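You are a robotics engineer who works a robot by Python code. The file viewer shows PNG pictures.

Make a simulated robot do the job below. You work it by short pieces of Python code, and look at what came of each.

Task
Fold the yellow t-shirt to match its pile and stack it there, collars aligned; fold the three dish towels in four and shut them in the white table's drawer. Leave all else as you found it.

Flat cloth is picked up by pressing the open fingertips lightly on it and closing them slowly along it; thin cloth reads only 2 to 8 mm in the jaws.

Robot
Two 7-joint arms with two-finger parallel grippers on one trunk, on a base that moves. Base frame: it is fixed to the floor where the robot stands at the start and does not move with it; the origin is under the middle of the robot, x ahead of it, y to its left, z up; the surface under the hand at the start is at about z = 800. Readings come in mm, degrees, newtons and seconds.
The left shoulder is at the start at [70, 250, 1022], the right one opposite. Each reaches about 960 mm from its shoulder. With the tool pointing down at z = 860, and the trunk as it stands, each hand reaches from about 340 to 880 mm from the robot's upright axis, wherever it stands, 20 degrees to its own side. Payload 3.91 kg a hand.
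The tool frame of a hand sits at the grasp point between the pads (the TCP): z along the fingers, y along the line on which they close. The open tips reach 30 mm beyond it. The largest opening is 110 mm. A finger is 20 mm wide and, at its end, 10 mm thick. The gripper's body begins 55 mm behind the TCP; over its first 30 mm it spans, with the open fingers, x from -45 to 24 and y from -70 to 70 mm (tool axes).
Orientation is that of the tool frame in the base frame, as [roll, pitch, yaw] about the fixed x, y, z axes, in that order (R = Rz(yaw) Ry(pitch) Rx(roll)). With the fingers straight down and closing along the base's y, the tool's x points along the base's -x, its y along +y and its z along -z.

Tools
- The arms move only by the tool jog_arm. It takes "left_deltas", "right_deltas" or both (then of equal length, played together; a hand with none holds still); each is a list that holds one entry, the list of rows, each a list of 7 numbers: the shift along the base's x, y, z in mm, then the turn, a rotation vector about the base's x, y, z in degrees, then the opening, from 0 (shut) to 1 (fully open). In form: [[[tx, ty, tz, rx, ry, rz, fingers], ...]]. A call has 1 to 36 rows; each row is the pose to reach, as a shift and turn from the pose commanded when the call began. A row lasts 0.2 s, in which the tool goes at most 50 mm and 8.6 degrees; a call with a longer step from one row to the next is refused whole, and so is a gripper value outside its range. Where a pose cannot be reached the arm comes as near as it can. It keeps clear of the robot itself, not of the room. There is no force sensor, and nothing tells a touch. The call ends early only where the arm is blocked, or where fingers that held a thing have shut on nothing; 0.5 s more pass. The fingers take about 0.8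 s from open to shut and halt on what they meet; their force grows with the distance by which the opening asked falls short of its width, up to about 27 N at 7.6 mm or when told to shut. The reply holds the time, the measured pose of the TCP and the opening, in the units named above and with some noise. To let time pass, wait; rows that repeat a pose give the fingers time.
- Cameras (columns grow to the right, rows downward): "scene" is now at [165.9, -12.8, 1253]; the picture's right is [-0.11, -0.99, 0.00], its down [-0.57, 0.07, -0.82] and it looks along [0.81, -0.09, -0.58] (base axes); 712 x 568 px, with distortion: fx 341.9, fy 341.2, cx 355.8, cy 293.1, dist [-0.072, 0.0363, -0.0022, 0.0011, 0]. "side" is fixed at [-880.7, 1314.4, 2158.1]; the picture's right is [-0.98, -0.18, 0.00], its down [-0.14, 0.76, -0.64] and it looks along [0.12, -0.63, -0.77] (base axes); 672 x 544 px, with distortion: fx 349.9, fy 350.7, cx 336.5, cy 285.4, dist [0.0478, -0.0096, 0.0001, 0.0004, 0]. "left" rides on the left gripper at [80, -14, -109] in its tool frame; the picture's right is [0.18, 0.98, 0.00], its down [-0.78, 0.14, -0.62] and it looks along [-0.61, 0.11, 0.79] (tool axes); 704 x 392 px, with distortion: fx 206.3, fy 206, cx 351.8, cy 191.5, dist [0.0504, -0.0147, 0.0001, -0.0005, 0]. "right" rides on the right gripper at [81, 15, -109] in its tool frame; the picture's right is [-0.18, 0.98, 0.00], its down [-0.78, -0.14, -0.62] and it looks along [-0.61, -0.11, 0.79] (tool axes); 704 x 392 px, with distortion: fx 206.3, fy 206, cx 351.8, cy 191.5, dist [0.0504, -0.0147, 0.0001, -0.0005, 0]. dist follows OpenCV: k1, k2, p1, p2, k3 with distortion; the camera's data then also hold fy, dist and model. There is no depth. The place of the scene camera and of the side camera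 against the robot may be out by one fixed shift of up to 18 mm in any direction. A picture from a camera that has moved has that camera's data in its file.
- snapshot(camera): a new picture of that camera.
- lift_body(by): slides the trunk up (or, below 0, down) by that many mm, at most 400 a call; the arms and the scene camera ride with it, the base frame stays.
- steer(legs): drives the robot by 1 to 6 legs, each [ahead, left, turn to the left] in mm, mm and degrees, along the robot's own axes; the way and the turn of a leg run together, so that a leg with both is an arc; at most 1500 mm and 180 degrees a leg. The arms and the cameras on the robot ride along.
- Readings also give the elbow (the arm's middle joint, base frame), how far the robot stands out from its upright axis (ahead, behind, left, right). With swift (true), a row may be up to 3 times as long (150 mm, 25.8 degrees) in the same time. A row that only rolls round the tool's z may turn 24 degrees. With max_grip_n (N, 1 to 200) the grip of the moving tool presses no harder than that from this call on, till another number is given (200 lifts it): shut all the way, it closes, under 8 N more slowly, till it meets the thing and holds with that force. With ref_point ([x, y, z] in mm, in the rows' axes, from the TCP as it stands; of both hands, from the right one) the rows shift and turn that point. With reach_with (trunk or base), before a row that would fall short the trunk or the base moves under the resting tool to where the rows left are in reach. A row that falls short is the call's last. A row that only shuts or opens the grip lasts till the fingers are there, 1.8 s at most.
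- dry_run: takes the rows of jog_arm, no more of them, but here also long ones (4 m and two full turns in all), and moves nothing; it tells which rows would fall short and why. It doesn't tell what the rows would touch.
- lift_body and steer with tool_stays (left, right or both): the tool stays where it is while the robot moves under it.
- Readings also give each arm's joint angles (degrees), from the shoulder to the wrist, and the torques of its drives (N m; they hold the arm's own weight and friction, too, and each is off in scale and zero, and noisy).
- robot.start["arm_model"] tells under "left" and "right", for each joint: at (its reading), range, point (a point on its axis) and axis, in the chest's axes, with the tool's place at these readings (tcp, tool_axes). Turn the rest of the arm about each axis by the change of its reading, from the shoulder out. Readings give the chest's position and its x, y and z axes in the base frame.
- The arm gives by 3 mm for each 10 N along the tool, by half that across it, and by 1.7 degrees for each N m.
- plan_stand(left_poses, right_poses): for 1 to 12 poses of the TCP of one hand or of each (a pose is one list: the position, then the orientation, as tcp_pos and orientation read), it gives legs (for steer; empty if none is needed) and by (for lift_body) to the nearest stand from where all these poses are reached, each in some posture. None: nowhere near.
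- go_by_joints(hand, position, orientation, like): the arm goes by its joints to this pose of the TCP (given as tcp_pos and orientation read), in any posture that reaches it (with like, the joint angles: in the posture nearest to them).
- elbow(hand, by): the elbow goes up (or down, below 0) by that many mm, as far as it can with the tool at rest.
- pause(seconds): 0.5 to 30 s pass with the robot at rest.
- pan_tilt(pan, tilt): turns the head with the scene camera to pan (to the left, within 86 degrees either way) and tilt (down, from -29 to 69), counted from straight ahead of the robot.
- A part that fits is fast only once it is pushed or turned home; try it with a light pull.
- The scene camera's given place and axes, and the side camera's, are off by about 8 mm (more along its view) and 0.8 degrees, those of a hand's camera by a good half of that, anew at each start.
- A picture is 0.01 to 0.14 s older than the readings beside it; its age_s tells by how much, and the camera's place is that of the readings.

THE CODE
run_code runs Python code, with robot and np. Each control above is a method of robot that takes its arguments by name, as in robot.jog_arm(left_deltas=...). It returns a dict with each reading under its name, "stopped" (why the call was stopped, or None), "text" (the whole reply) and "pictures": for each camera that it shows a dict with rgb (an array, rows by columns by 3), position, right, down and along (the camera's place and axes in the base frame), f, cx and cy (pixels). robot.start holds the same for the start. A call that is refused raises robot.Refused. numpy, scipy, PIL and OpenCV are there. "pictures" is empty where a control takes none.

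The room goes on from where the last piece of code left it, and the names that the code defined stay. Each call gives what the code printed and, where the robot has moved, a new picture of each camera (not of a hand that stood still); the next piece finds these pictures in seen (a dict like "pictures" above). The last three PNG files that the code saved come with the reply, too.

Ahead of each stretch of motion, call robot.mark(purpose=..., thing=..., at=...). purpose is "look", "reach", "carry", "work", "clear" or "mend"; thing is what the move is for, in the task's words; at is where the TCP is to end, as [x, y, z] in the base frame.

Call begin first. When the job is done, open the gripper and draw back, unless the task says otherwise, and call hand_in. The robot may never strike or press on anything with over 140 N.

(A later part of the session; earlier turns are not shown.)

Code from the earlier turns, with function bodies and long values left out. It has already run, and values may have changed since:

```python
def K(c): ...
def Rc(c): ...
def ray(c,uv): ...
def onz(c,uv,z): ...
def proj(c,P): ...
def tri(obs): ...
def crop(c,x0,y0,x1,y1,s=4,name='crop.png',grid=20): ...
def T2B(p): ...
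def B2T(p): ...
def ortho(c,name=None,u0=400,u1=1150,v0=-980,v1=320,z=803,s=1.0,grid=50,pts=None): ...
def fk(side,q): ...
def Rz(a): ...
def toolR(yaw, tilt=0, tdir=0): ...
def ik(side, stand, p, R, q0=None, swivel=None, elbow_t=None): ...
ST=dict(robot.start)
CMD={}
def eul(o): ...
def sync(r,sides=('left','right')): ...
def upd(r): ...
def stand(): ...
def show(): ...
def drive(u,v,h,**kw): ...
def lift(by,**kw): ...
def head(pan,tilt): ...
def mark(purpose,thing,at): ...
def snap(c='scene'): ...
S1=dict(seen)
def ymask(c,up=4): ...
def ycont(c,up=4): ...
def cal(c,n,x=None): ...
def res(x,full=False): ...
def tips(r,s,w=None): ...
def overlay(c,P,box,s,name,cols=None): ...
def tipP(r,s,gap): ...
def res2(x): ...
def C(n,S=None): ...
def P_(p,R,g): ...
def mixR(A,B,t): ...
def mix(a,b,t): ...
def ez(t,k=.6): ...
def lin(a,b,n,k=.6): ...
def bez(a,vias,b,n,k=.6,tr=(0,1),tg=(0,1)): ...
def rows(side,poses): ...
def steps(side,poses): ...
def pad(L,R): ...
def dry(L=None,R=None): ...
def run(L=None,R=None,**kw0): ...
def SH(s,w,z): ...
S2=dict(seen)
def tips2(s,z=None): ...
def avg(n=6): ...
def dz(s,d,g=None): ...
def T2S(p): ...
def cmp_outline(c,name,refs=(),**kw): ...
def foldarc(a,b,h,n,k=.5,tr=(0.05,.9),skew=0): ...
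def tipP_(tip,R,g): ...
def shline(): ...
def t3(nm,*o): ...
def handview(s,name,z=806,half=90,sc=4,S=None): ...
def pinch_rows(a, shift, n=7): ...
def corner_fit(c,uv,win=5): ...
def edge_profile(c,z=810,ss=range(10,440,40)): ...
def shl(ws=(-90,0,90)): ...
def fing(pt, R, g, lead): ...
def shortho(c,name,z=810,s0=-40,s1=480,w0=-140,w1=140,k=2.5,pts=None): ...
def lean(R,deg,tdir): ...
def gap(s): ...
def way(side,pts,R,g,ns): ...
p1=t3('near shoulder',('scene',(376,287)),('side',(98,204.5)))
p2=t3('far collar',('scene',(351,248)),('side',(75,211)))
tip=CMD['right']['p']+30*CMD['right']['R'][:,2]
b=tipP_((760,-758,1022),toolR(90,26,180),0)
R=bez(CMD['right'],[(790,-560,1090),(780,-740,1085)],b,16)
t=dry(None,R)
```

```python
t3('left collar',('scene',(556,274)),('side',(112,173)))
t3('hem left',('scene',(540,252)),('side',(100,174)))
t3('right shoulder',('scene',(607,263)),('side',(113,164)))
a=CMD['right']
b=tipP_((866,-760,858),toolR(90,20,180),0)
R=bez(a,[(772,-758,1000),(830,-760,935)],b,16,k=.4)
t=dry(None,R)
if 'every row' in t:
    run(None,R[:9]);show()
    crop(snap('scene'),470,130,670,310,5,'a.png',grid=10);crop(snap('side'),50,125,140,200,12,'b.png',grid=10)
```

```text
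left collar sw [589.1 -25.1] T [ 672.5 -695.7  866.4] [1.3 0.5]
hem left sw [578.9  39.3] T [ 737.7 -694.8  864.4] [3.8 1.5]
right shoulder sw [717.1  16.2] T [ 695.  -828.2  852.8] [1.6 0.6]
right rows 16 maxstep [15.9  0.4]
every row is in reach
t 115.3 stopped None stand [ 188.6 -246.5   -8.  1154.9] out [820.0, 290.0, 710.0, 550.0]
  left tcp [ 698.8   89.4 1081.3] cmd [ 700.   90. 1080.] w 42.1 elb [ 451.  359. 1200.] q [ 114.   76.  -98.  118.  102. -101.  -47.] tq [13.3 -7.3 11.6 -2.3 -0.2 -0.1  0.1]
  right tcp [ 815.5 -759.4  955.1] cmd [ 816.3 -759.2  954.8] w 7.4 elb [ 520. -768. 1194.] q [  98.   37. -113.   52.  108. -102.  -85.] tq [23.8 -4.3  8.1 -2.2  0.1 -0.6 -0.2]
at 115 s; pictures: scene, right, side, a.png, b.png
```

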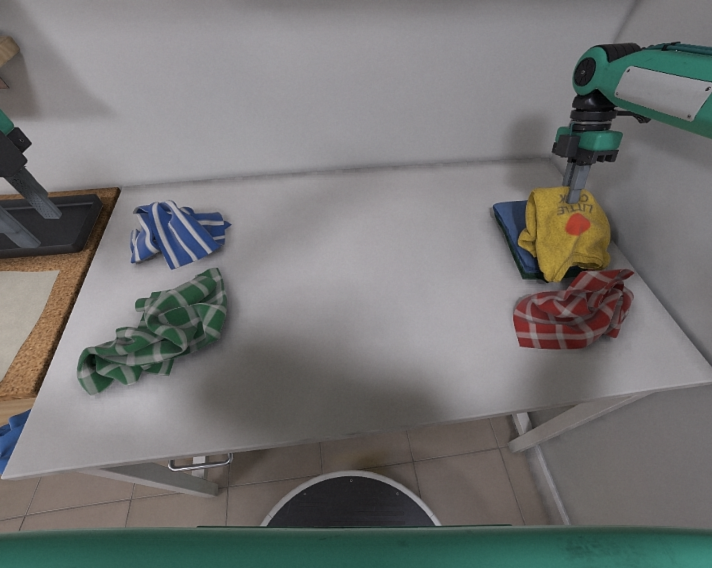

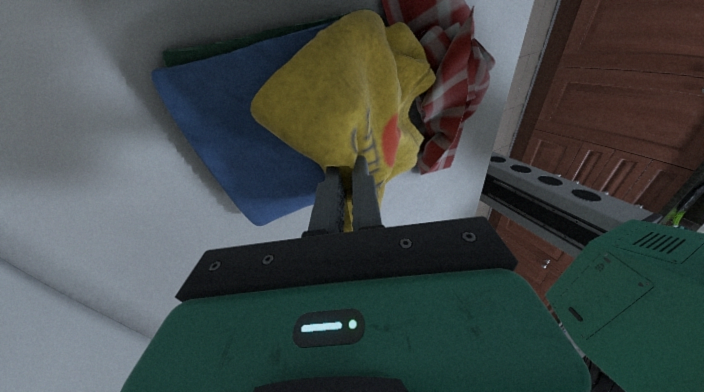

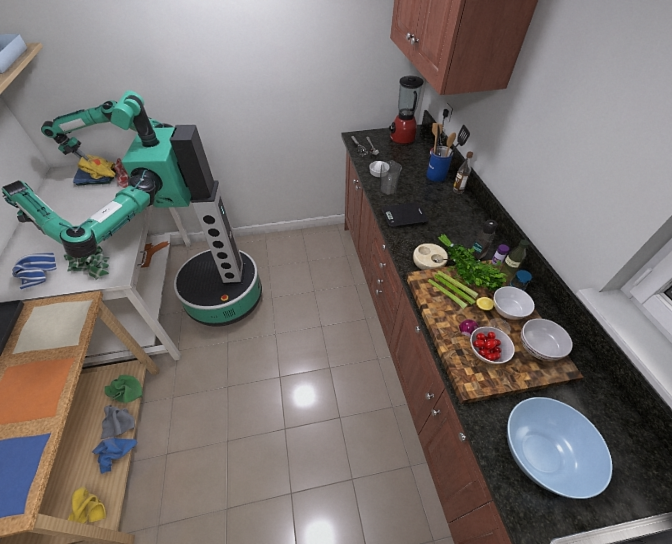

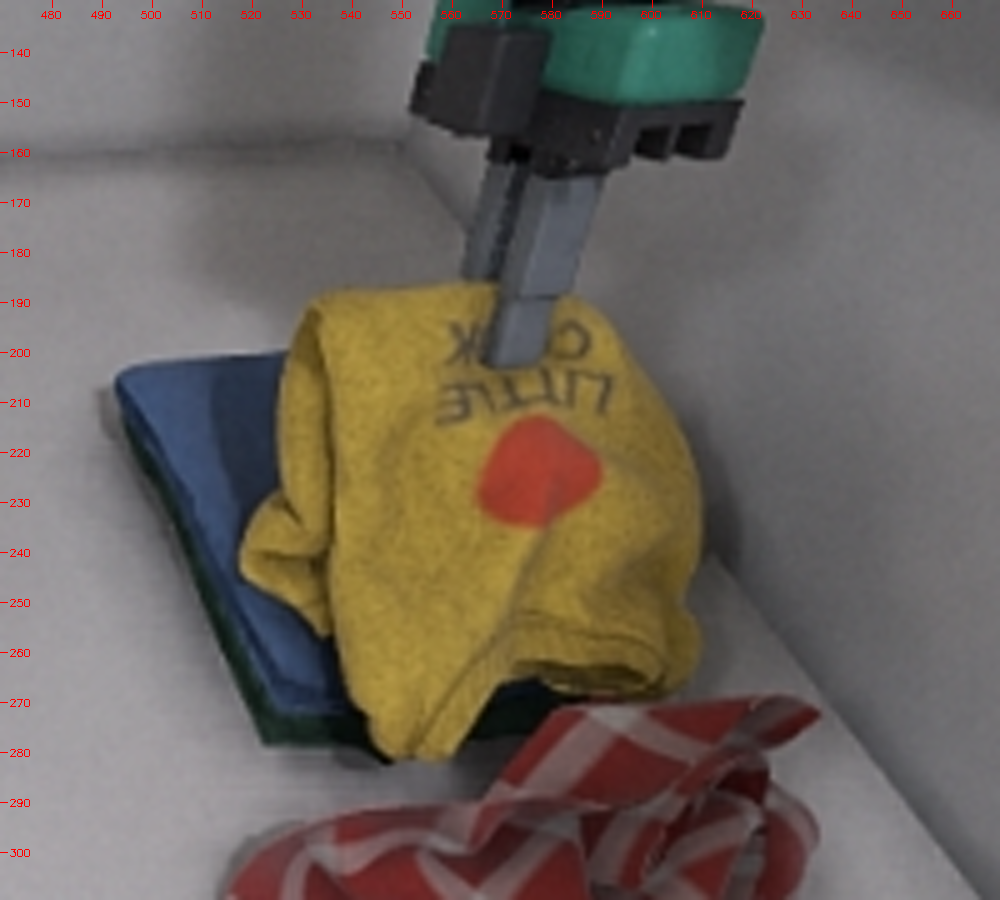

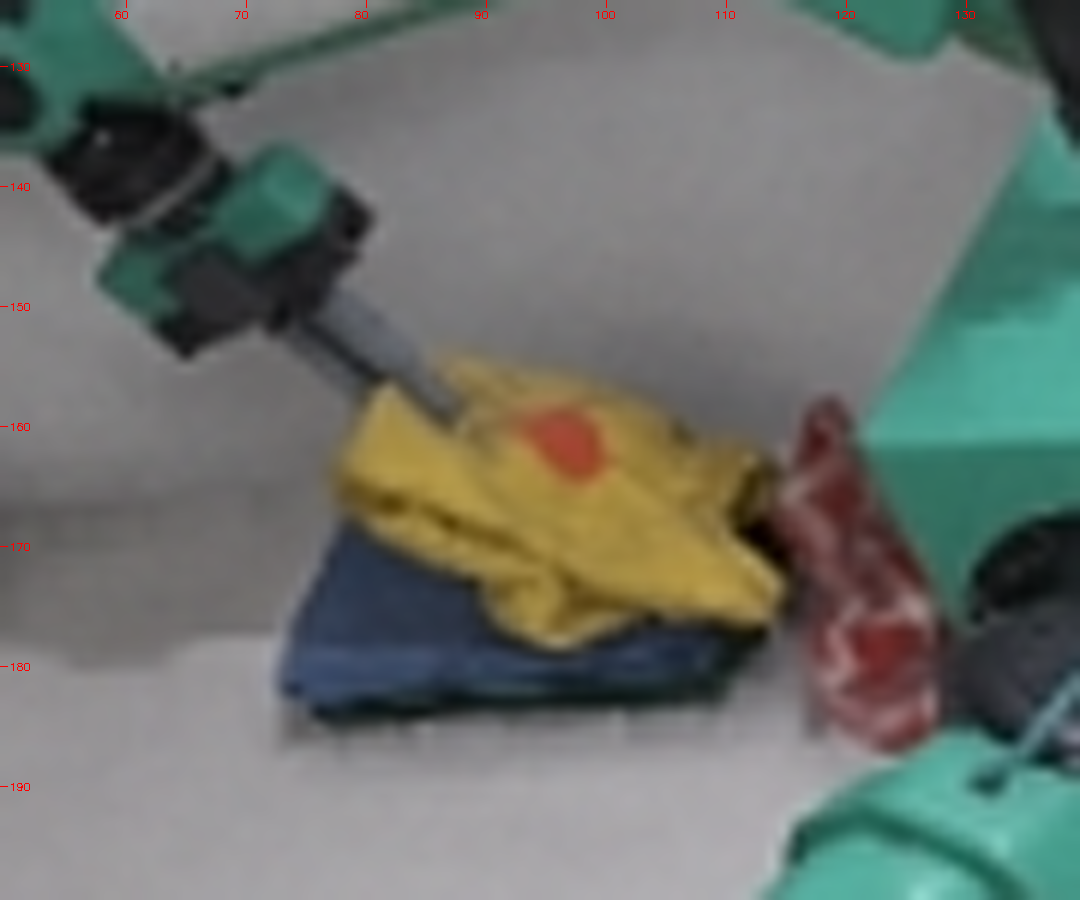

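```python
b=tipP_((876,-760,860),toolR(90,20,180),0)
R=bez(CMD['right'],[(872,-760,940)],b,8,k=.4)
t=dry(None,R)
if 'every row' in t:
    run(None,R);show()
    crop(snap('scene'),470,150,670,310,5,'a.png',grid=10);crop(snap('side'),50,125,140,200,12,'b.png',grid=10)
```

```text
right rows 8 maxstep [14.5  0.4]
right hand would fall short: row 8 (row 8: the arm is stretched; short by 10.0 mm and 0.0 degrees; the last pose is in reach with the trunk moved by -50.0 mm; with reach_with the robot looks for a place from which the rows are in reach)
at 115 s; pictures: scene, side
```

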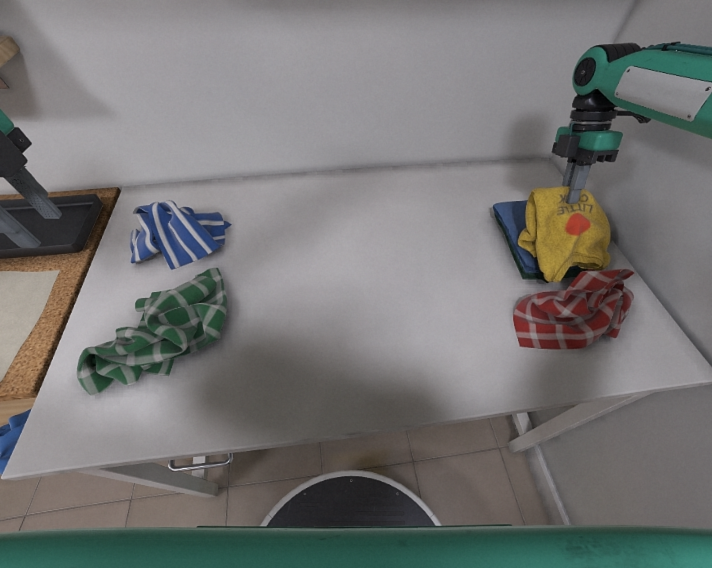

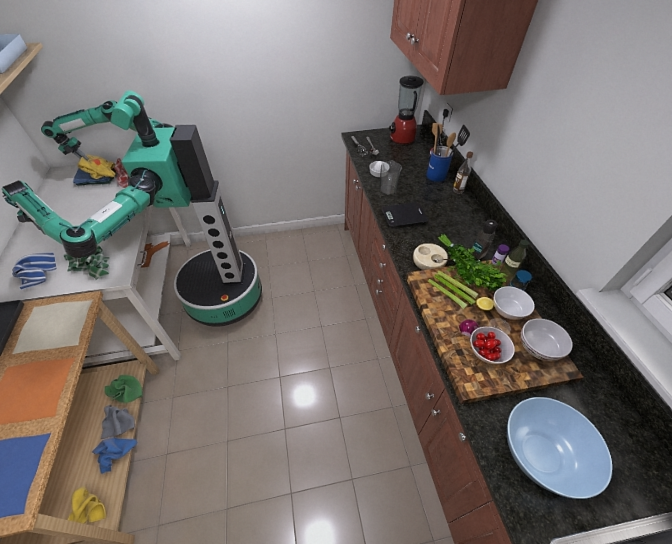

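```python
b=tipP_((876,-760,862),toolR(90,12,180),0)
R=bez(CMD['right'],[(872,-760,945)],b,8,k=.4)
t=dry(None,R)
if 'every row' in t:
    run(None,R);show()
    crop(snap('scene'),470,150,670,310,5,'a.png',grid=10);crop(snap('side'),50,125,140,200,12,'b.png',grid=10)
```

```text
right rows 8 maxstep [13.7  1.5]
every row is in reach
t 117.4 stopped None stand [ 188.6 -246.5   -8.  1154.5] out [850.0, 290.0, 710.0, 520.0]
  left tcp [ 699.2   89.5 1081. ] cmd [ 700.   90. 1080.] w 42.1 elb [ 451.  359. 1200.] q [ 114.   76.  -98.  118.  102. -101.  -47.] tq [13.  -7.3 11.8 -2.  -0.2 -0.2  0.1]
  right tcp [ 881.9 -759.5  892. ] cmd [ 882.2 -760.   891.3] w 7.4 elb [ 555. -726. 1153.] q [  91.   29. -112.   37.  108.  -90.  -92.] tq [24.5 -1.1  6.9 -3.1  0.  -0.2 -0.3]
at 118 s; pictures: scene, right, side, a.png, b.png
```

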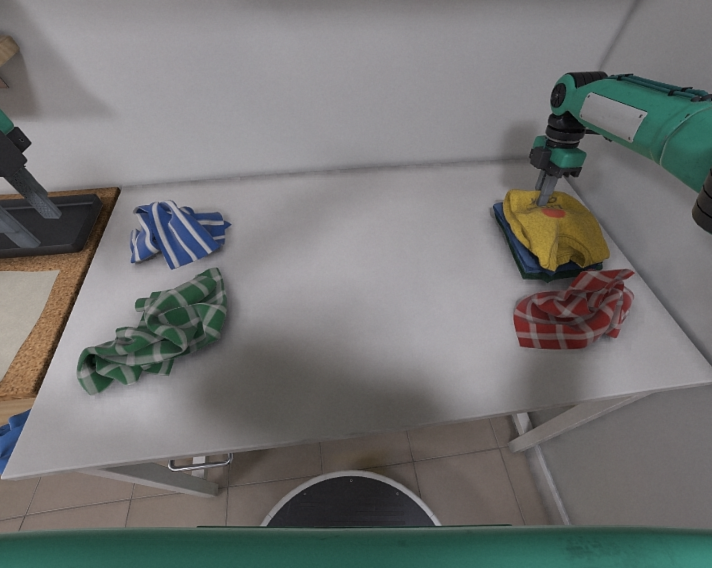

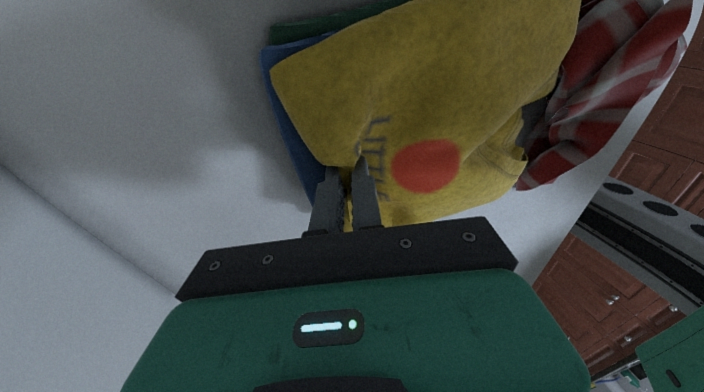

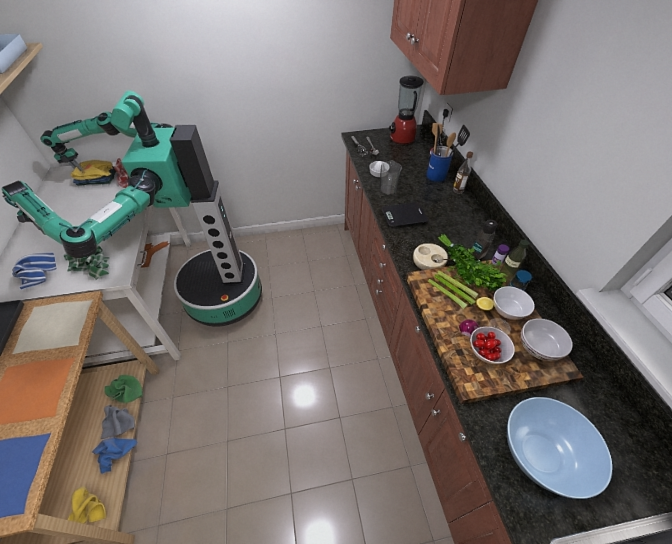

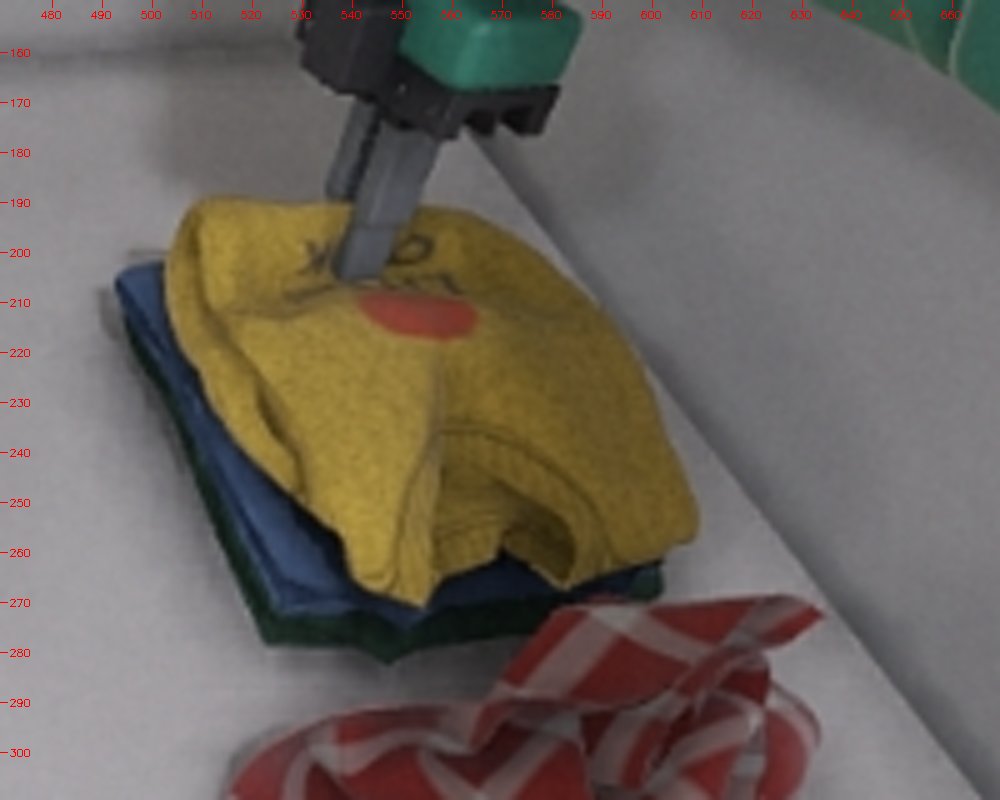

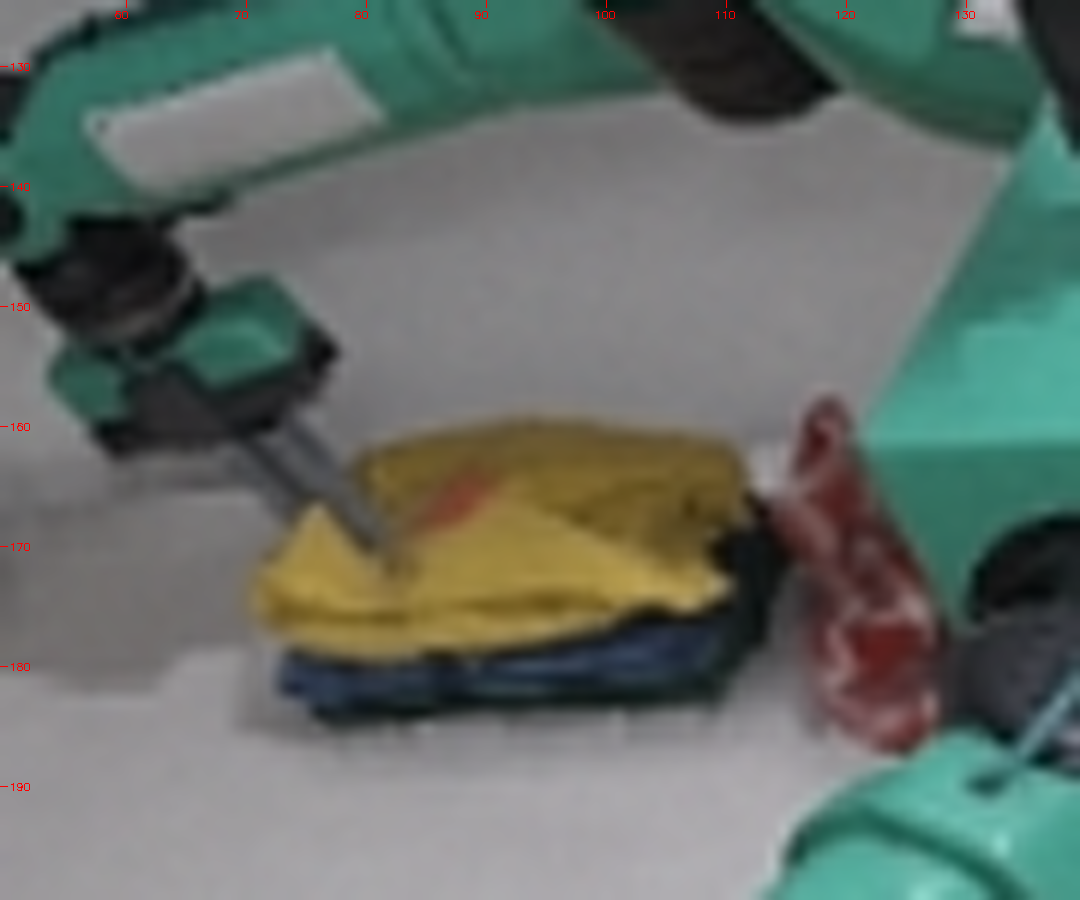

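```python
mark('clear','yellow t-shirt',(830,-720,1000))
lu=np.array([1.,0,0])
a=fing((868,-760,852),toolR(90,10,180),8/110,lu);a['g']=0
b=fing((868,-760,850),toolR(90,2,180),56/110,lu)
c=fing((866,-758,915),toolR(90,0,180),56/110,lu)
R=lin(CMD['right'],a,2)+lin(P_(a['p'],a['R'],8/110),b,5,0)+lin(b,c,3,.3)
t=dry(None,R)
if 'every row' in t:
    run(None,R);show()
    crop(snap('scene'),470,150,670,310,5,'a.png',grid=10);crop(snap('side'),50,125,140,200,12,'b.png',grid=10)
```

```text
right rows 10 maxstep [25.   1.6]
every row is in reach
t 120.3 stopped None stand [ 188.6 -246.5   -8.  1155.4] out [830.0, 290.0, 710.0, 550.0]
  left tcp [ 699.2   89.4 1081. ] cmd [ 700.   90. 1080.] w 42.1 elb [ 451.  359. 1201.] q [ 114.   76.  -98.  118.  102. -101.  -47.] tq [13.2 -7.7 11.9 -2.2 -0.2 -0.2  0.1]
  right tcp [ 893.3 -757.9  945. ] cmd [ 894. -758.  945.] w 55.8 elb [ 522. -767. 1188.] q [  97.   36. -110.   51.  104.  -81.  -86.] tq [23.4 -4.6  9.3 -2.8  0.2 -0.2 -0.2]
at 120 s; pictures: scene, right, side, a.png, b.png
```

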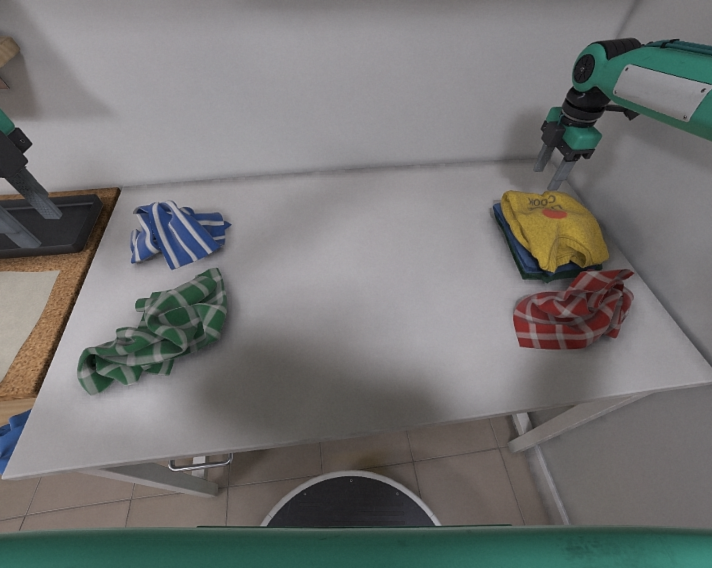

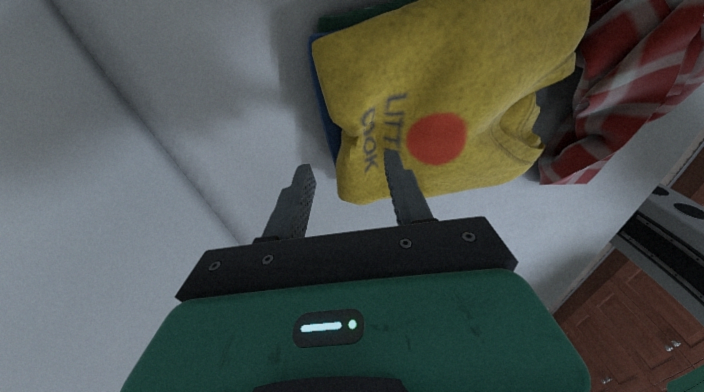

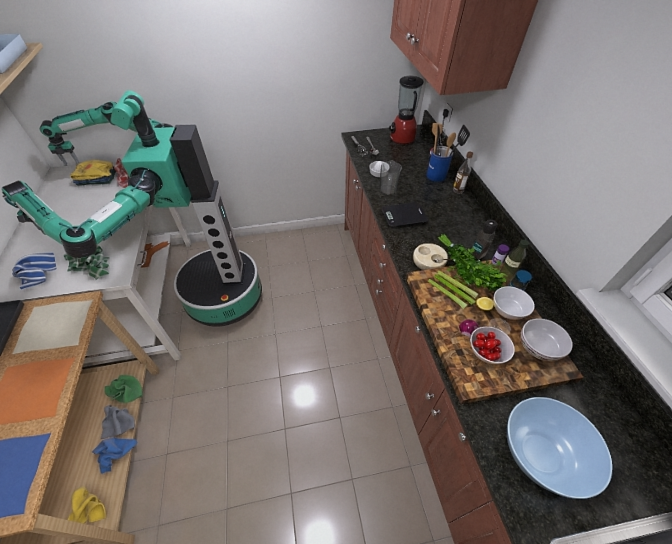

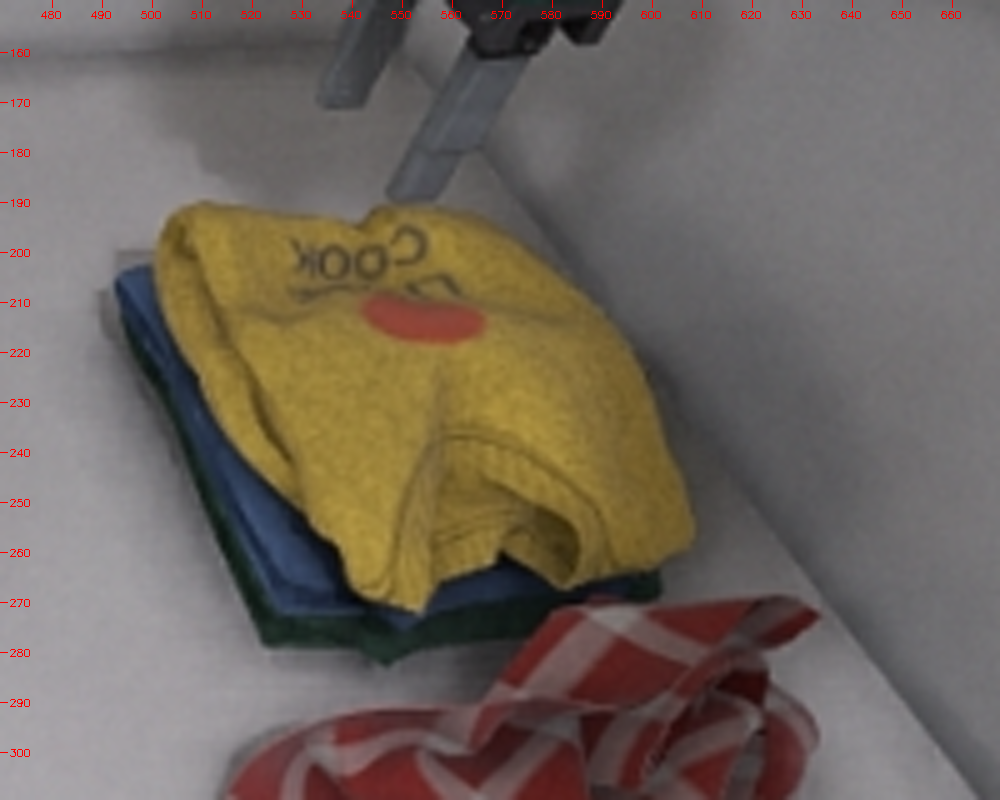

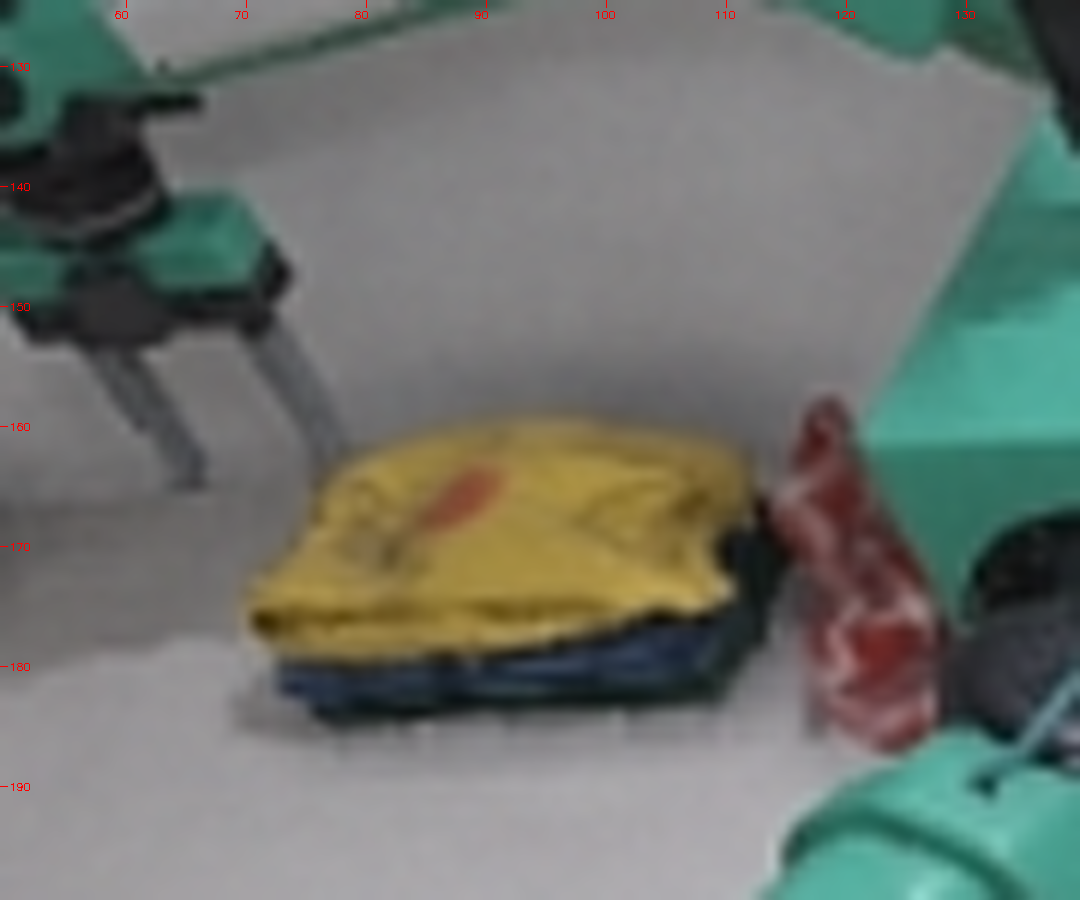

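```python
t3('red near',('scene',(557,218)),('right',(467,137)))
t3('red far',('scene',(553,208.5)),('right',(405,139)))
t3('O',('scene',(544,202)),('right',(371,130)))
t3('left collar pt',('scene',(553.5,272)),('right',(540,153)))
t3('right collar pt',('scene',(583,267)),('right',(574,72)))
t3('fold corner L',('scene',(508,191)),('right',(340,197)))
t3('neck',('scene',(559,236)),('right',(492,130)))
ortho(C('scene'),'a.png',u0=620,u1=1000,v0=-940,v1=-600,z=862,s=2.6)
ortho(C('right'),'b.png',u0=620,u1=1000,v0=-940,v1=-600,z=862,s=2.6)
```

```text
red near sw [628.4 102.3] T [ 792.9 -752.7  887.9] [1.3 3.5]
red far sw [631.7 147.4] T [ 837.1 -762.5  880. ] [2.8 7. ]
O sw [632.6 180.3] T [ 869.5 -768.1  867. ] [0.6 1.6]
left collar pt sw [594.6  -7. ] T [ 689.6 -703.7  850. ] [2.5 5.7]
right collar pt sw [667.6   6.2] T [ 692.2 -777.8  847.4] [0.4 1.1]
fold corner L sw [556.2 213.7] T [ 913.4 -697.3  871.2] [1.4 2.8]
neck sw [628.   70.1] T [ 761.1 -747.7  869.7] [0. 0.]
at 120 s; pictures: a.png, b.png
```

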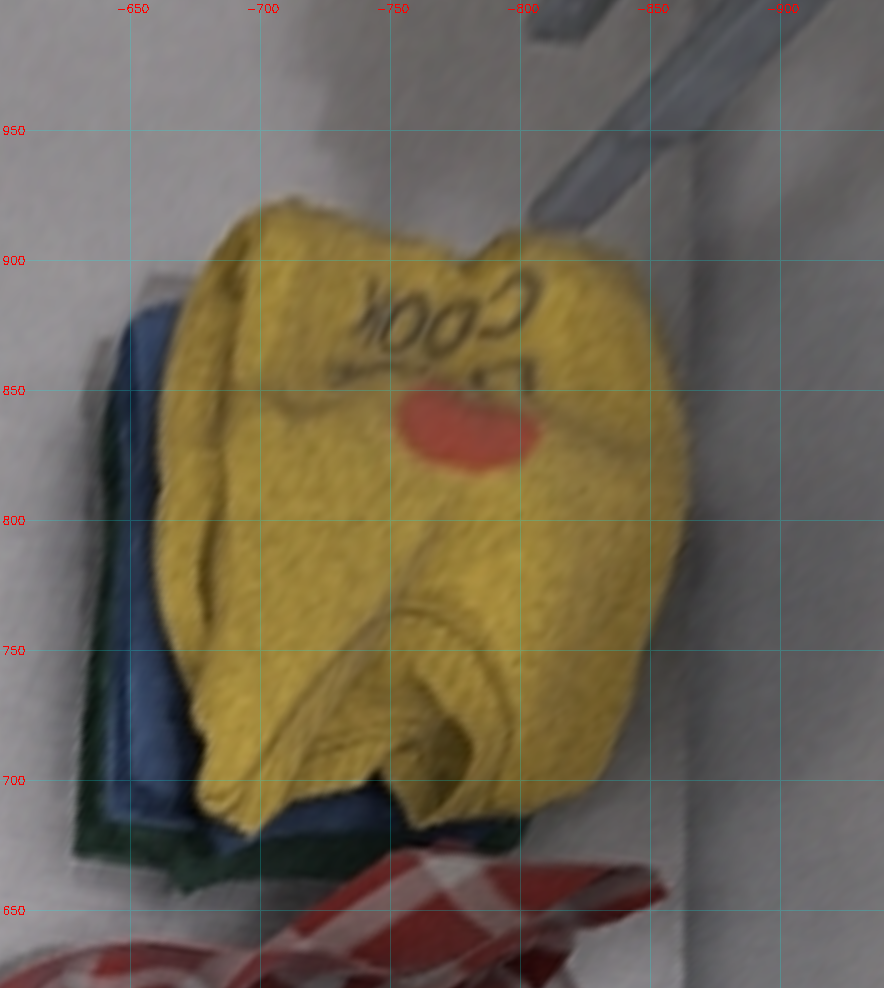

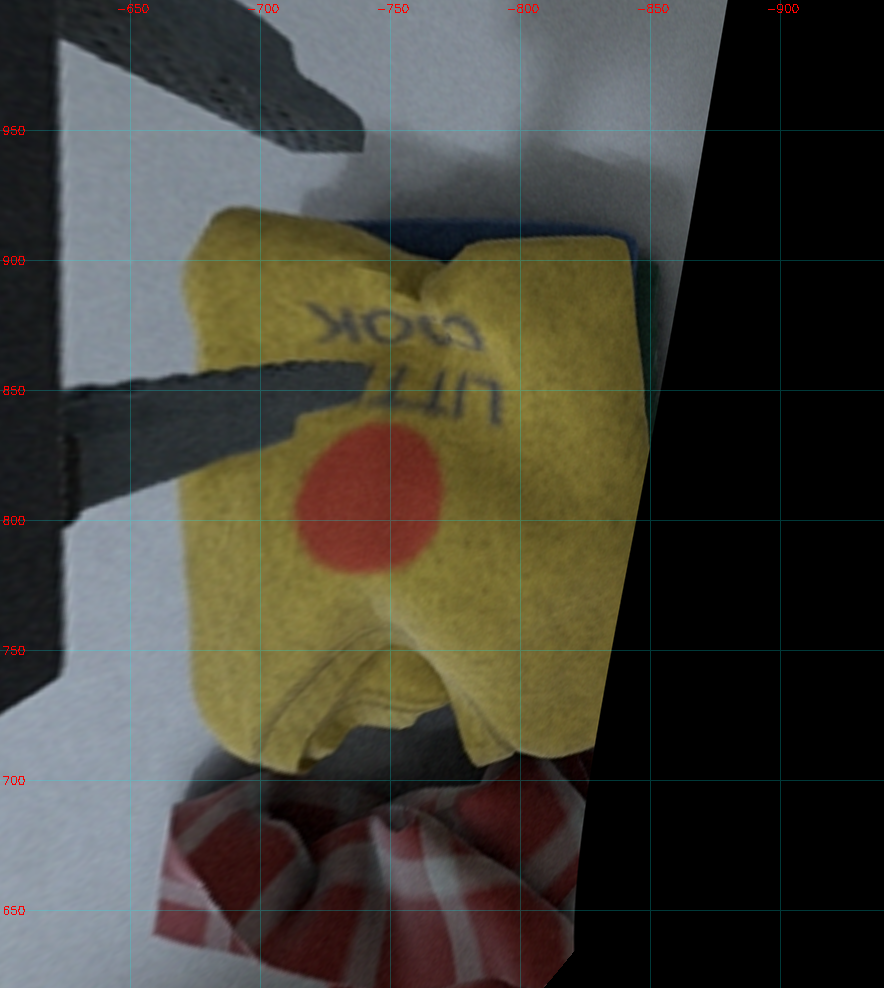

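```python
mark('work','yellow t-shirt',(890,-760,875))
R0=toolR(0)
a=tipP_((890,-760,898),R0,96/110);b=tipP_((890,-760,844),R0,96/110)
R=bez(CMD['right'],[],a,12,k=.2)+lin(a,b,4)
t=dry(None,R)
if 'every row' in t:
    run(None,R);show();print(gap('right'))
```

```text
right rows 16 maxstep [16.5  8.6]
every row is in reach
t 124.0 stopped None stand [ 188.6 -246.6   -8.  1154.6] out [810.0, 290.0, 710.0, 550.0]
  left tcp [ 697.8   89.7 1081.1] cmd [ 700.   90. 1080.] w 42.1 elb [ 451.  359. 1202.] q [ 115.   76.  -99.  118.  102. -100.  -47.] tq [12.8 -8.  11.6 -2.3 -0.2 -0.2  0. ]
  right tcp [ 889.2 -760.2  884.3] cmd [ 890. -760.  874.] w 95.5 elb [ 527. -761. 1171.] q [  94.   35. -117.   50.  110.  -73.    3.] tq [13.5 -7.3  3.2  1.1  0.5  0.1 -0.1]
10.3
at 124 s; pictures: scene, right, side
```

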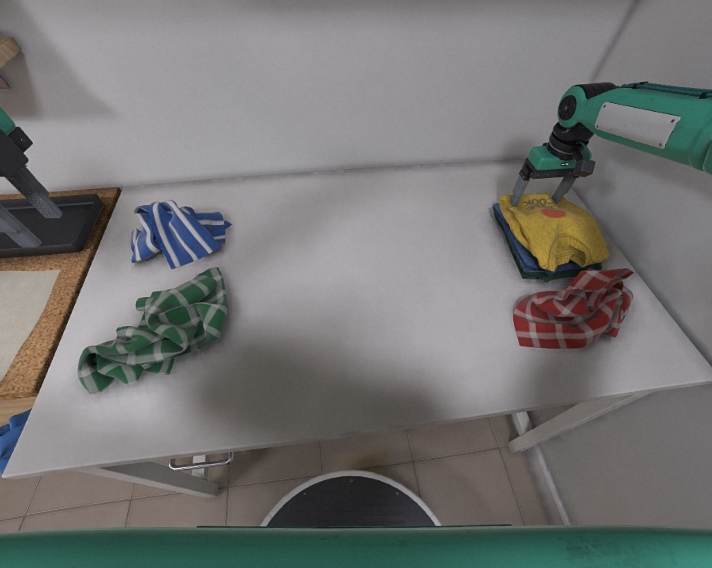

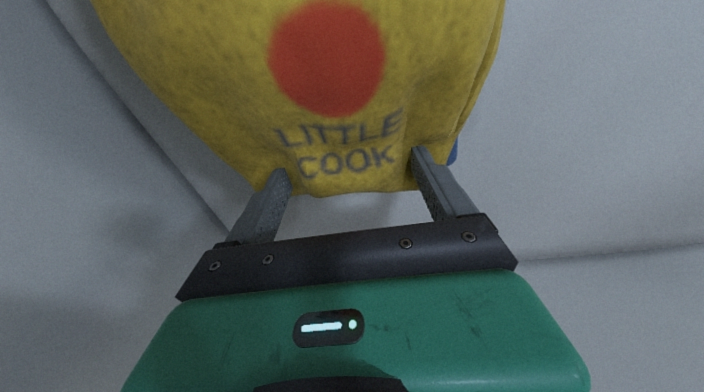

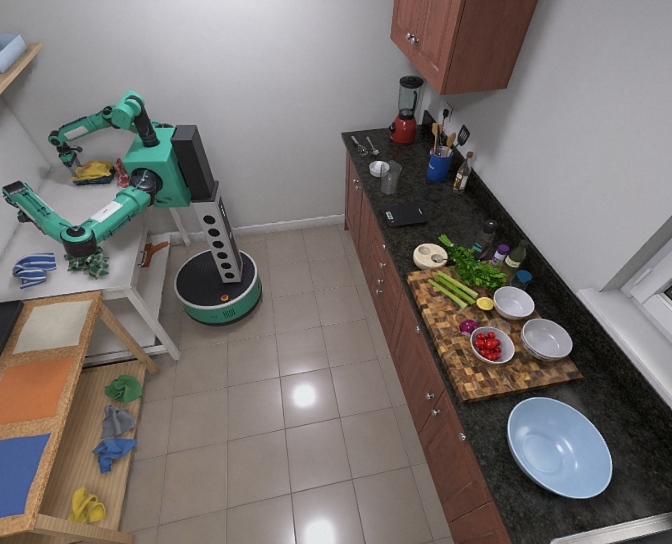

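```python
R1=toolR(0,8,180);R2=toolR(0,18,180)
a=tipP_((812,-762,856),R1,70/110)
R=bez(CMD['right'],[(890,-760,965),(816,-762,965)],a,9)
b=tipP_((732,-748,851),R2,66/110)
R+=bez(a,[(816,-762,955),(741,-748,950)],b,9)
c=tipP_((732,-750,851),R2,92/110);d=tipP_((760,-720,950),R2,92/110)
R+=lin(b,c,4,0)+bez(c,[(741,-750,950)],d,5)
t=dry(None,R)
if 'every row' in t:
    run(None,R);show()
    crop(snap('scene'),470,150,670,310,5,'a.png',grid=10);crop(snap('side'),50,125,140,200,12,'b.png',grid=10)
```

```text
right rows 27 maxstep [27.7  1.3]
every row is in reach
t 135.0 stopped None stand [ 188.6 -246.5   -8.  1154.7] out [760.0, 290.0, 710.0, 600.0]
  left tcp [ 699.    89.4 1081. ] cmd [ 700.   90. 1080.] w 42.1 elb [ 451.  359. 1202.] q [ 115.   76.  -99.  118.  102. -100.  -47.] tq [13.6 -7.3 11.9 -1.9 -0.1 -0.2  0.1]
  right tcp [ 769.1 -719.3  979.8] cmd [ 769.3 -720.   978.5] w 92.0 elb [ 472. -805. 1238.] q [ 108.   44. -120.   74.  112.  -95.   16.] tq [20.4 -7.6 10.4 -2.9  0.2 -0.6 -0.2]
at 135 s; pictures: scene, right, side, a.png, b.png
```

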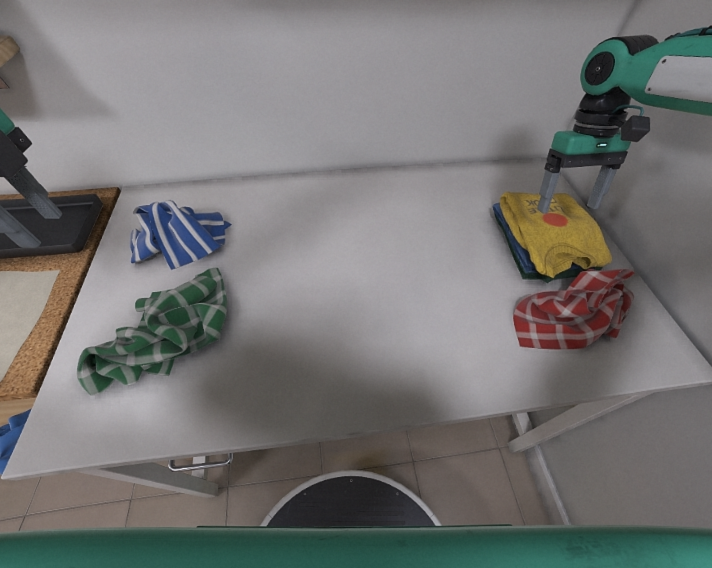

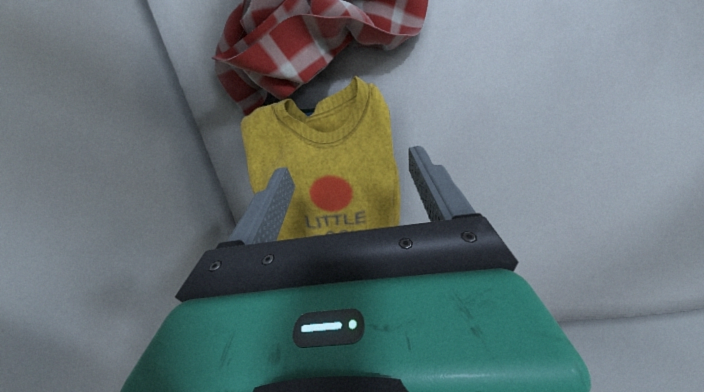

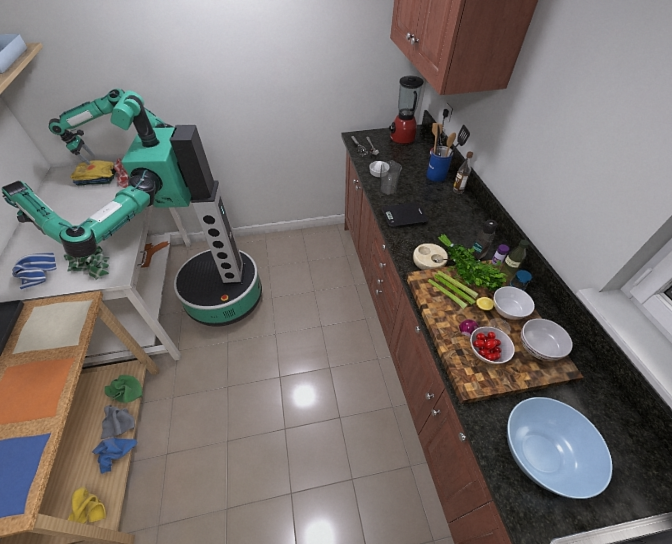

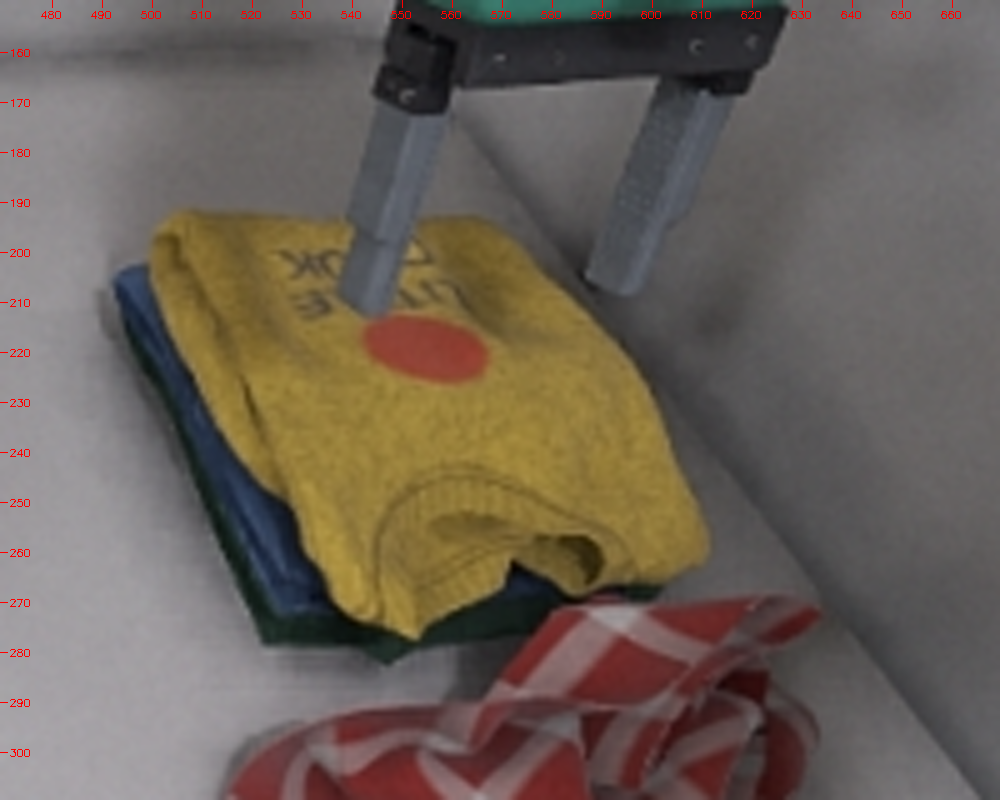

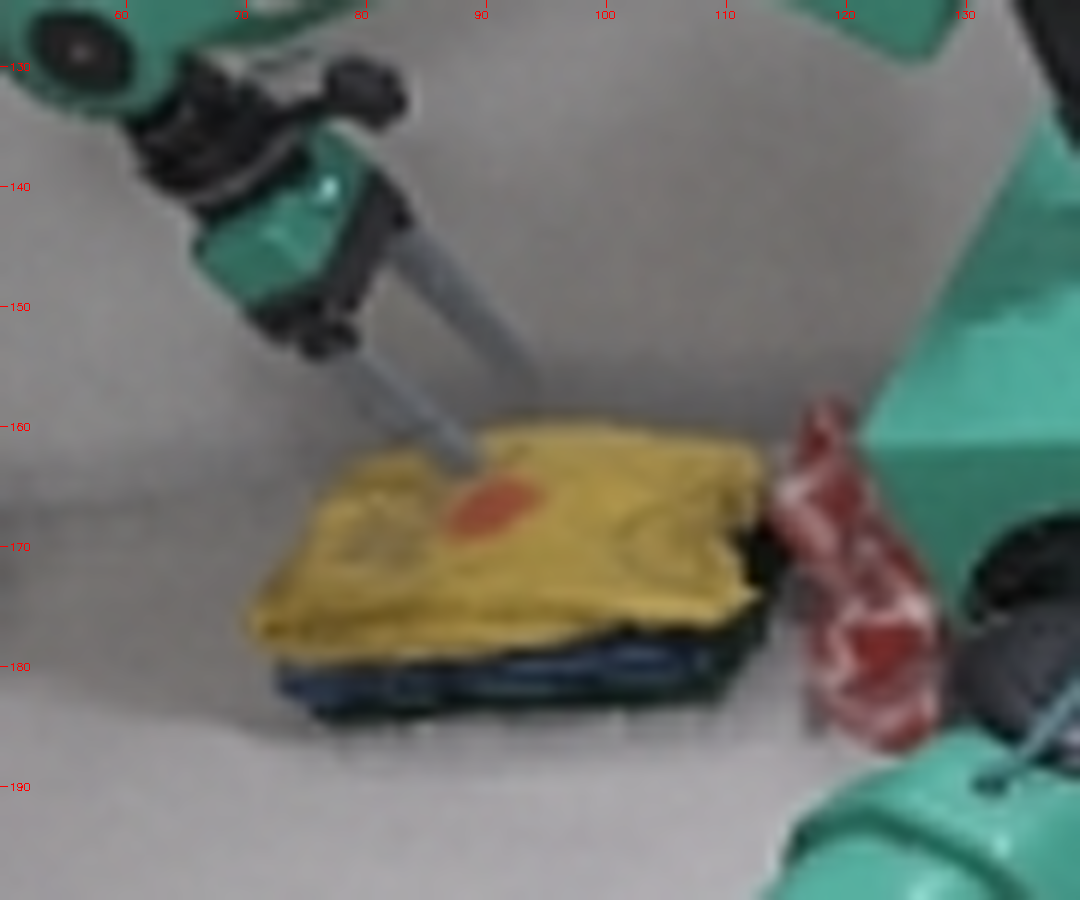

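```python
S4=dict(seen)
crop(S4['scene'],500,255,650,360,8,'a.png',grid=10);crop(S4['right'],200,0,440,130,5,'b.png',grid=10)
crop(S2['right'] if False else S1['right'],130,0,330,110,6,'c.png',grid=10)
```

```text
at 135 s; pictures: a.png, b.png, c.png
```

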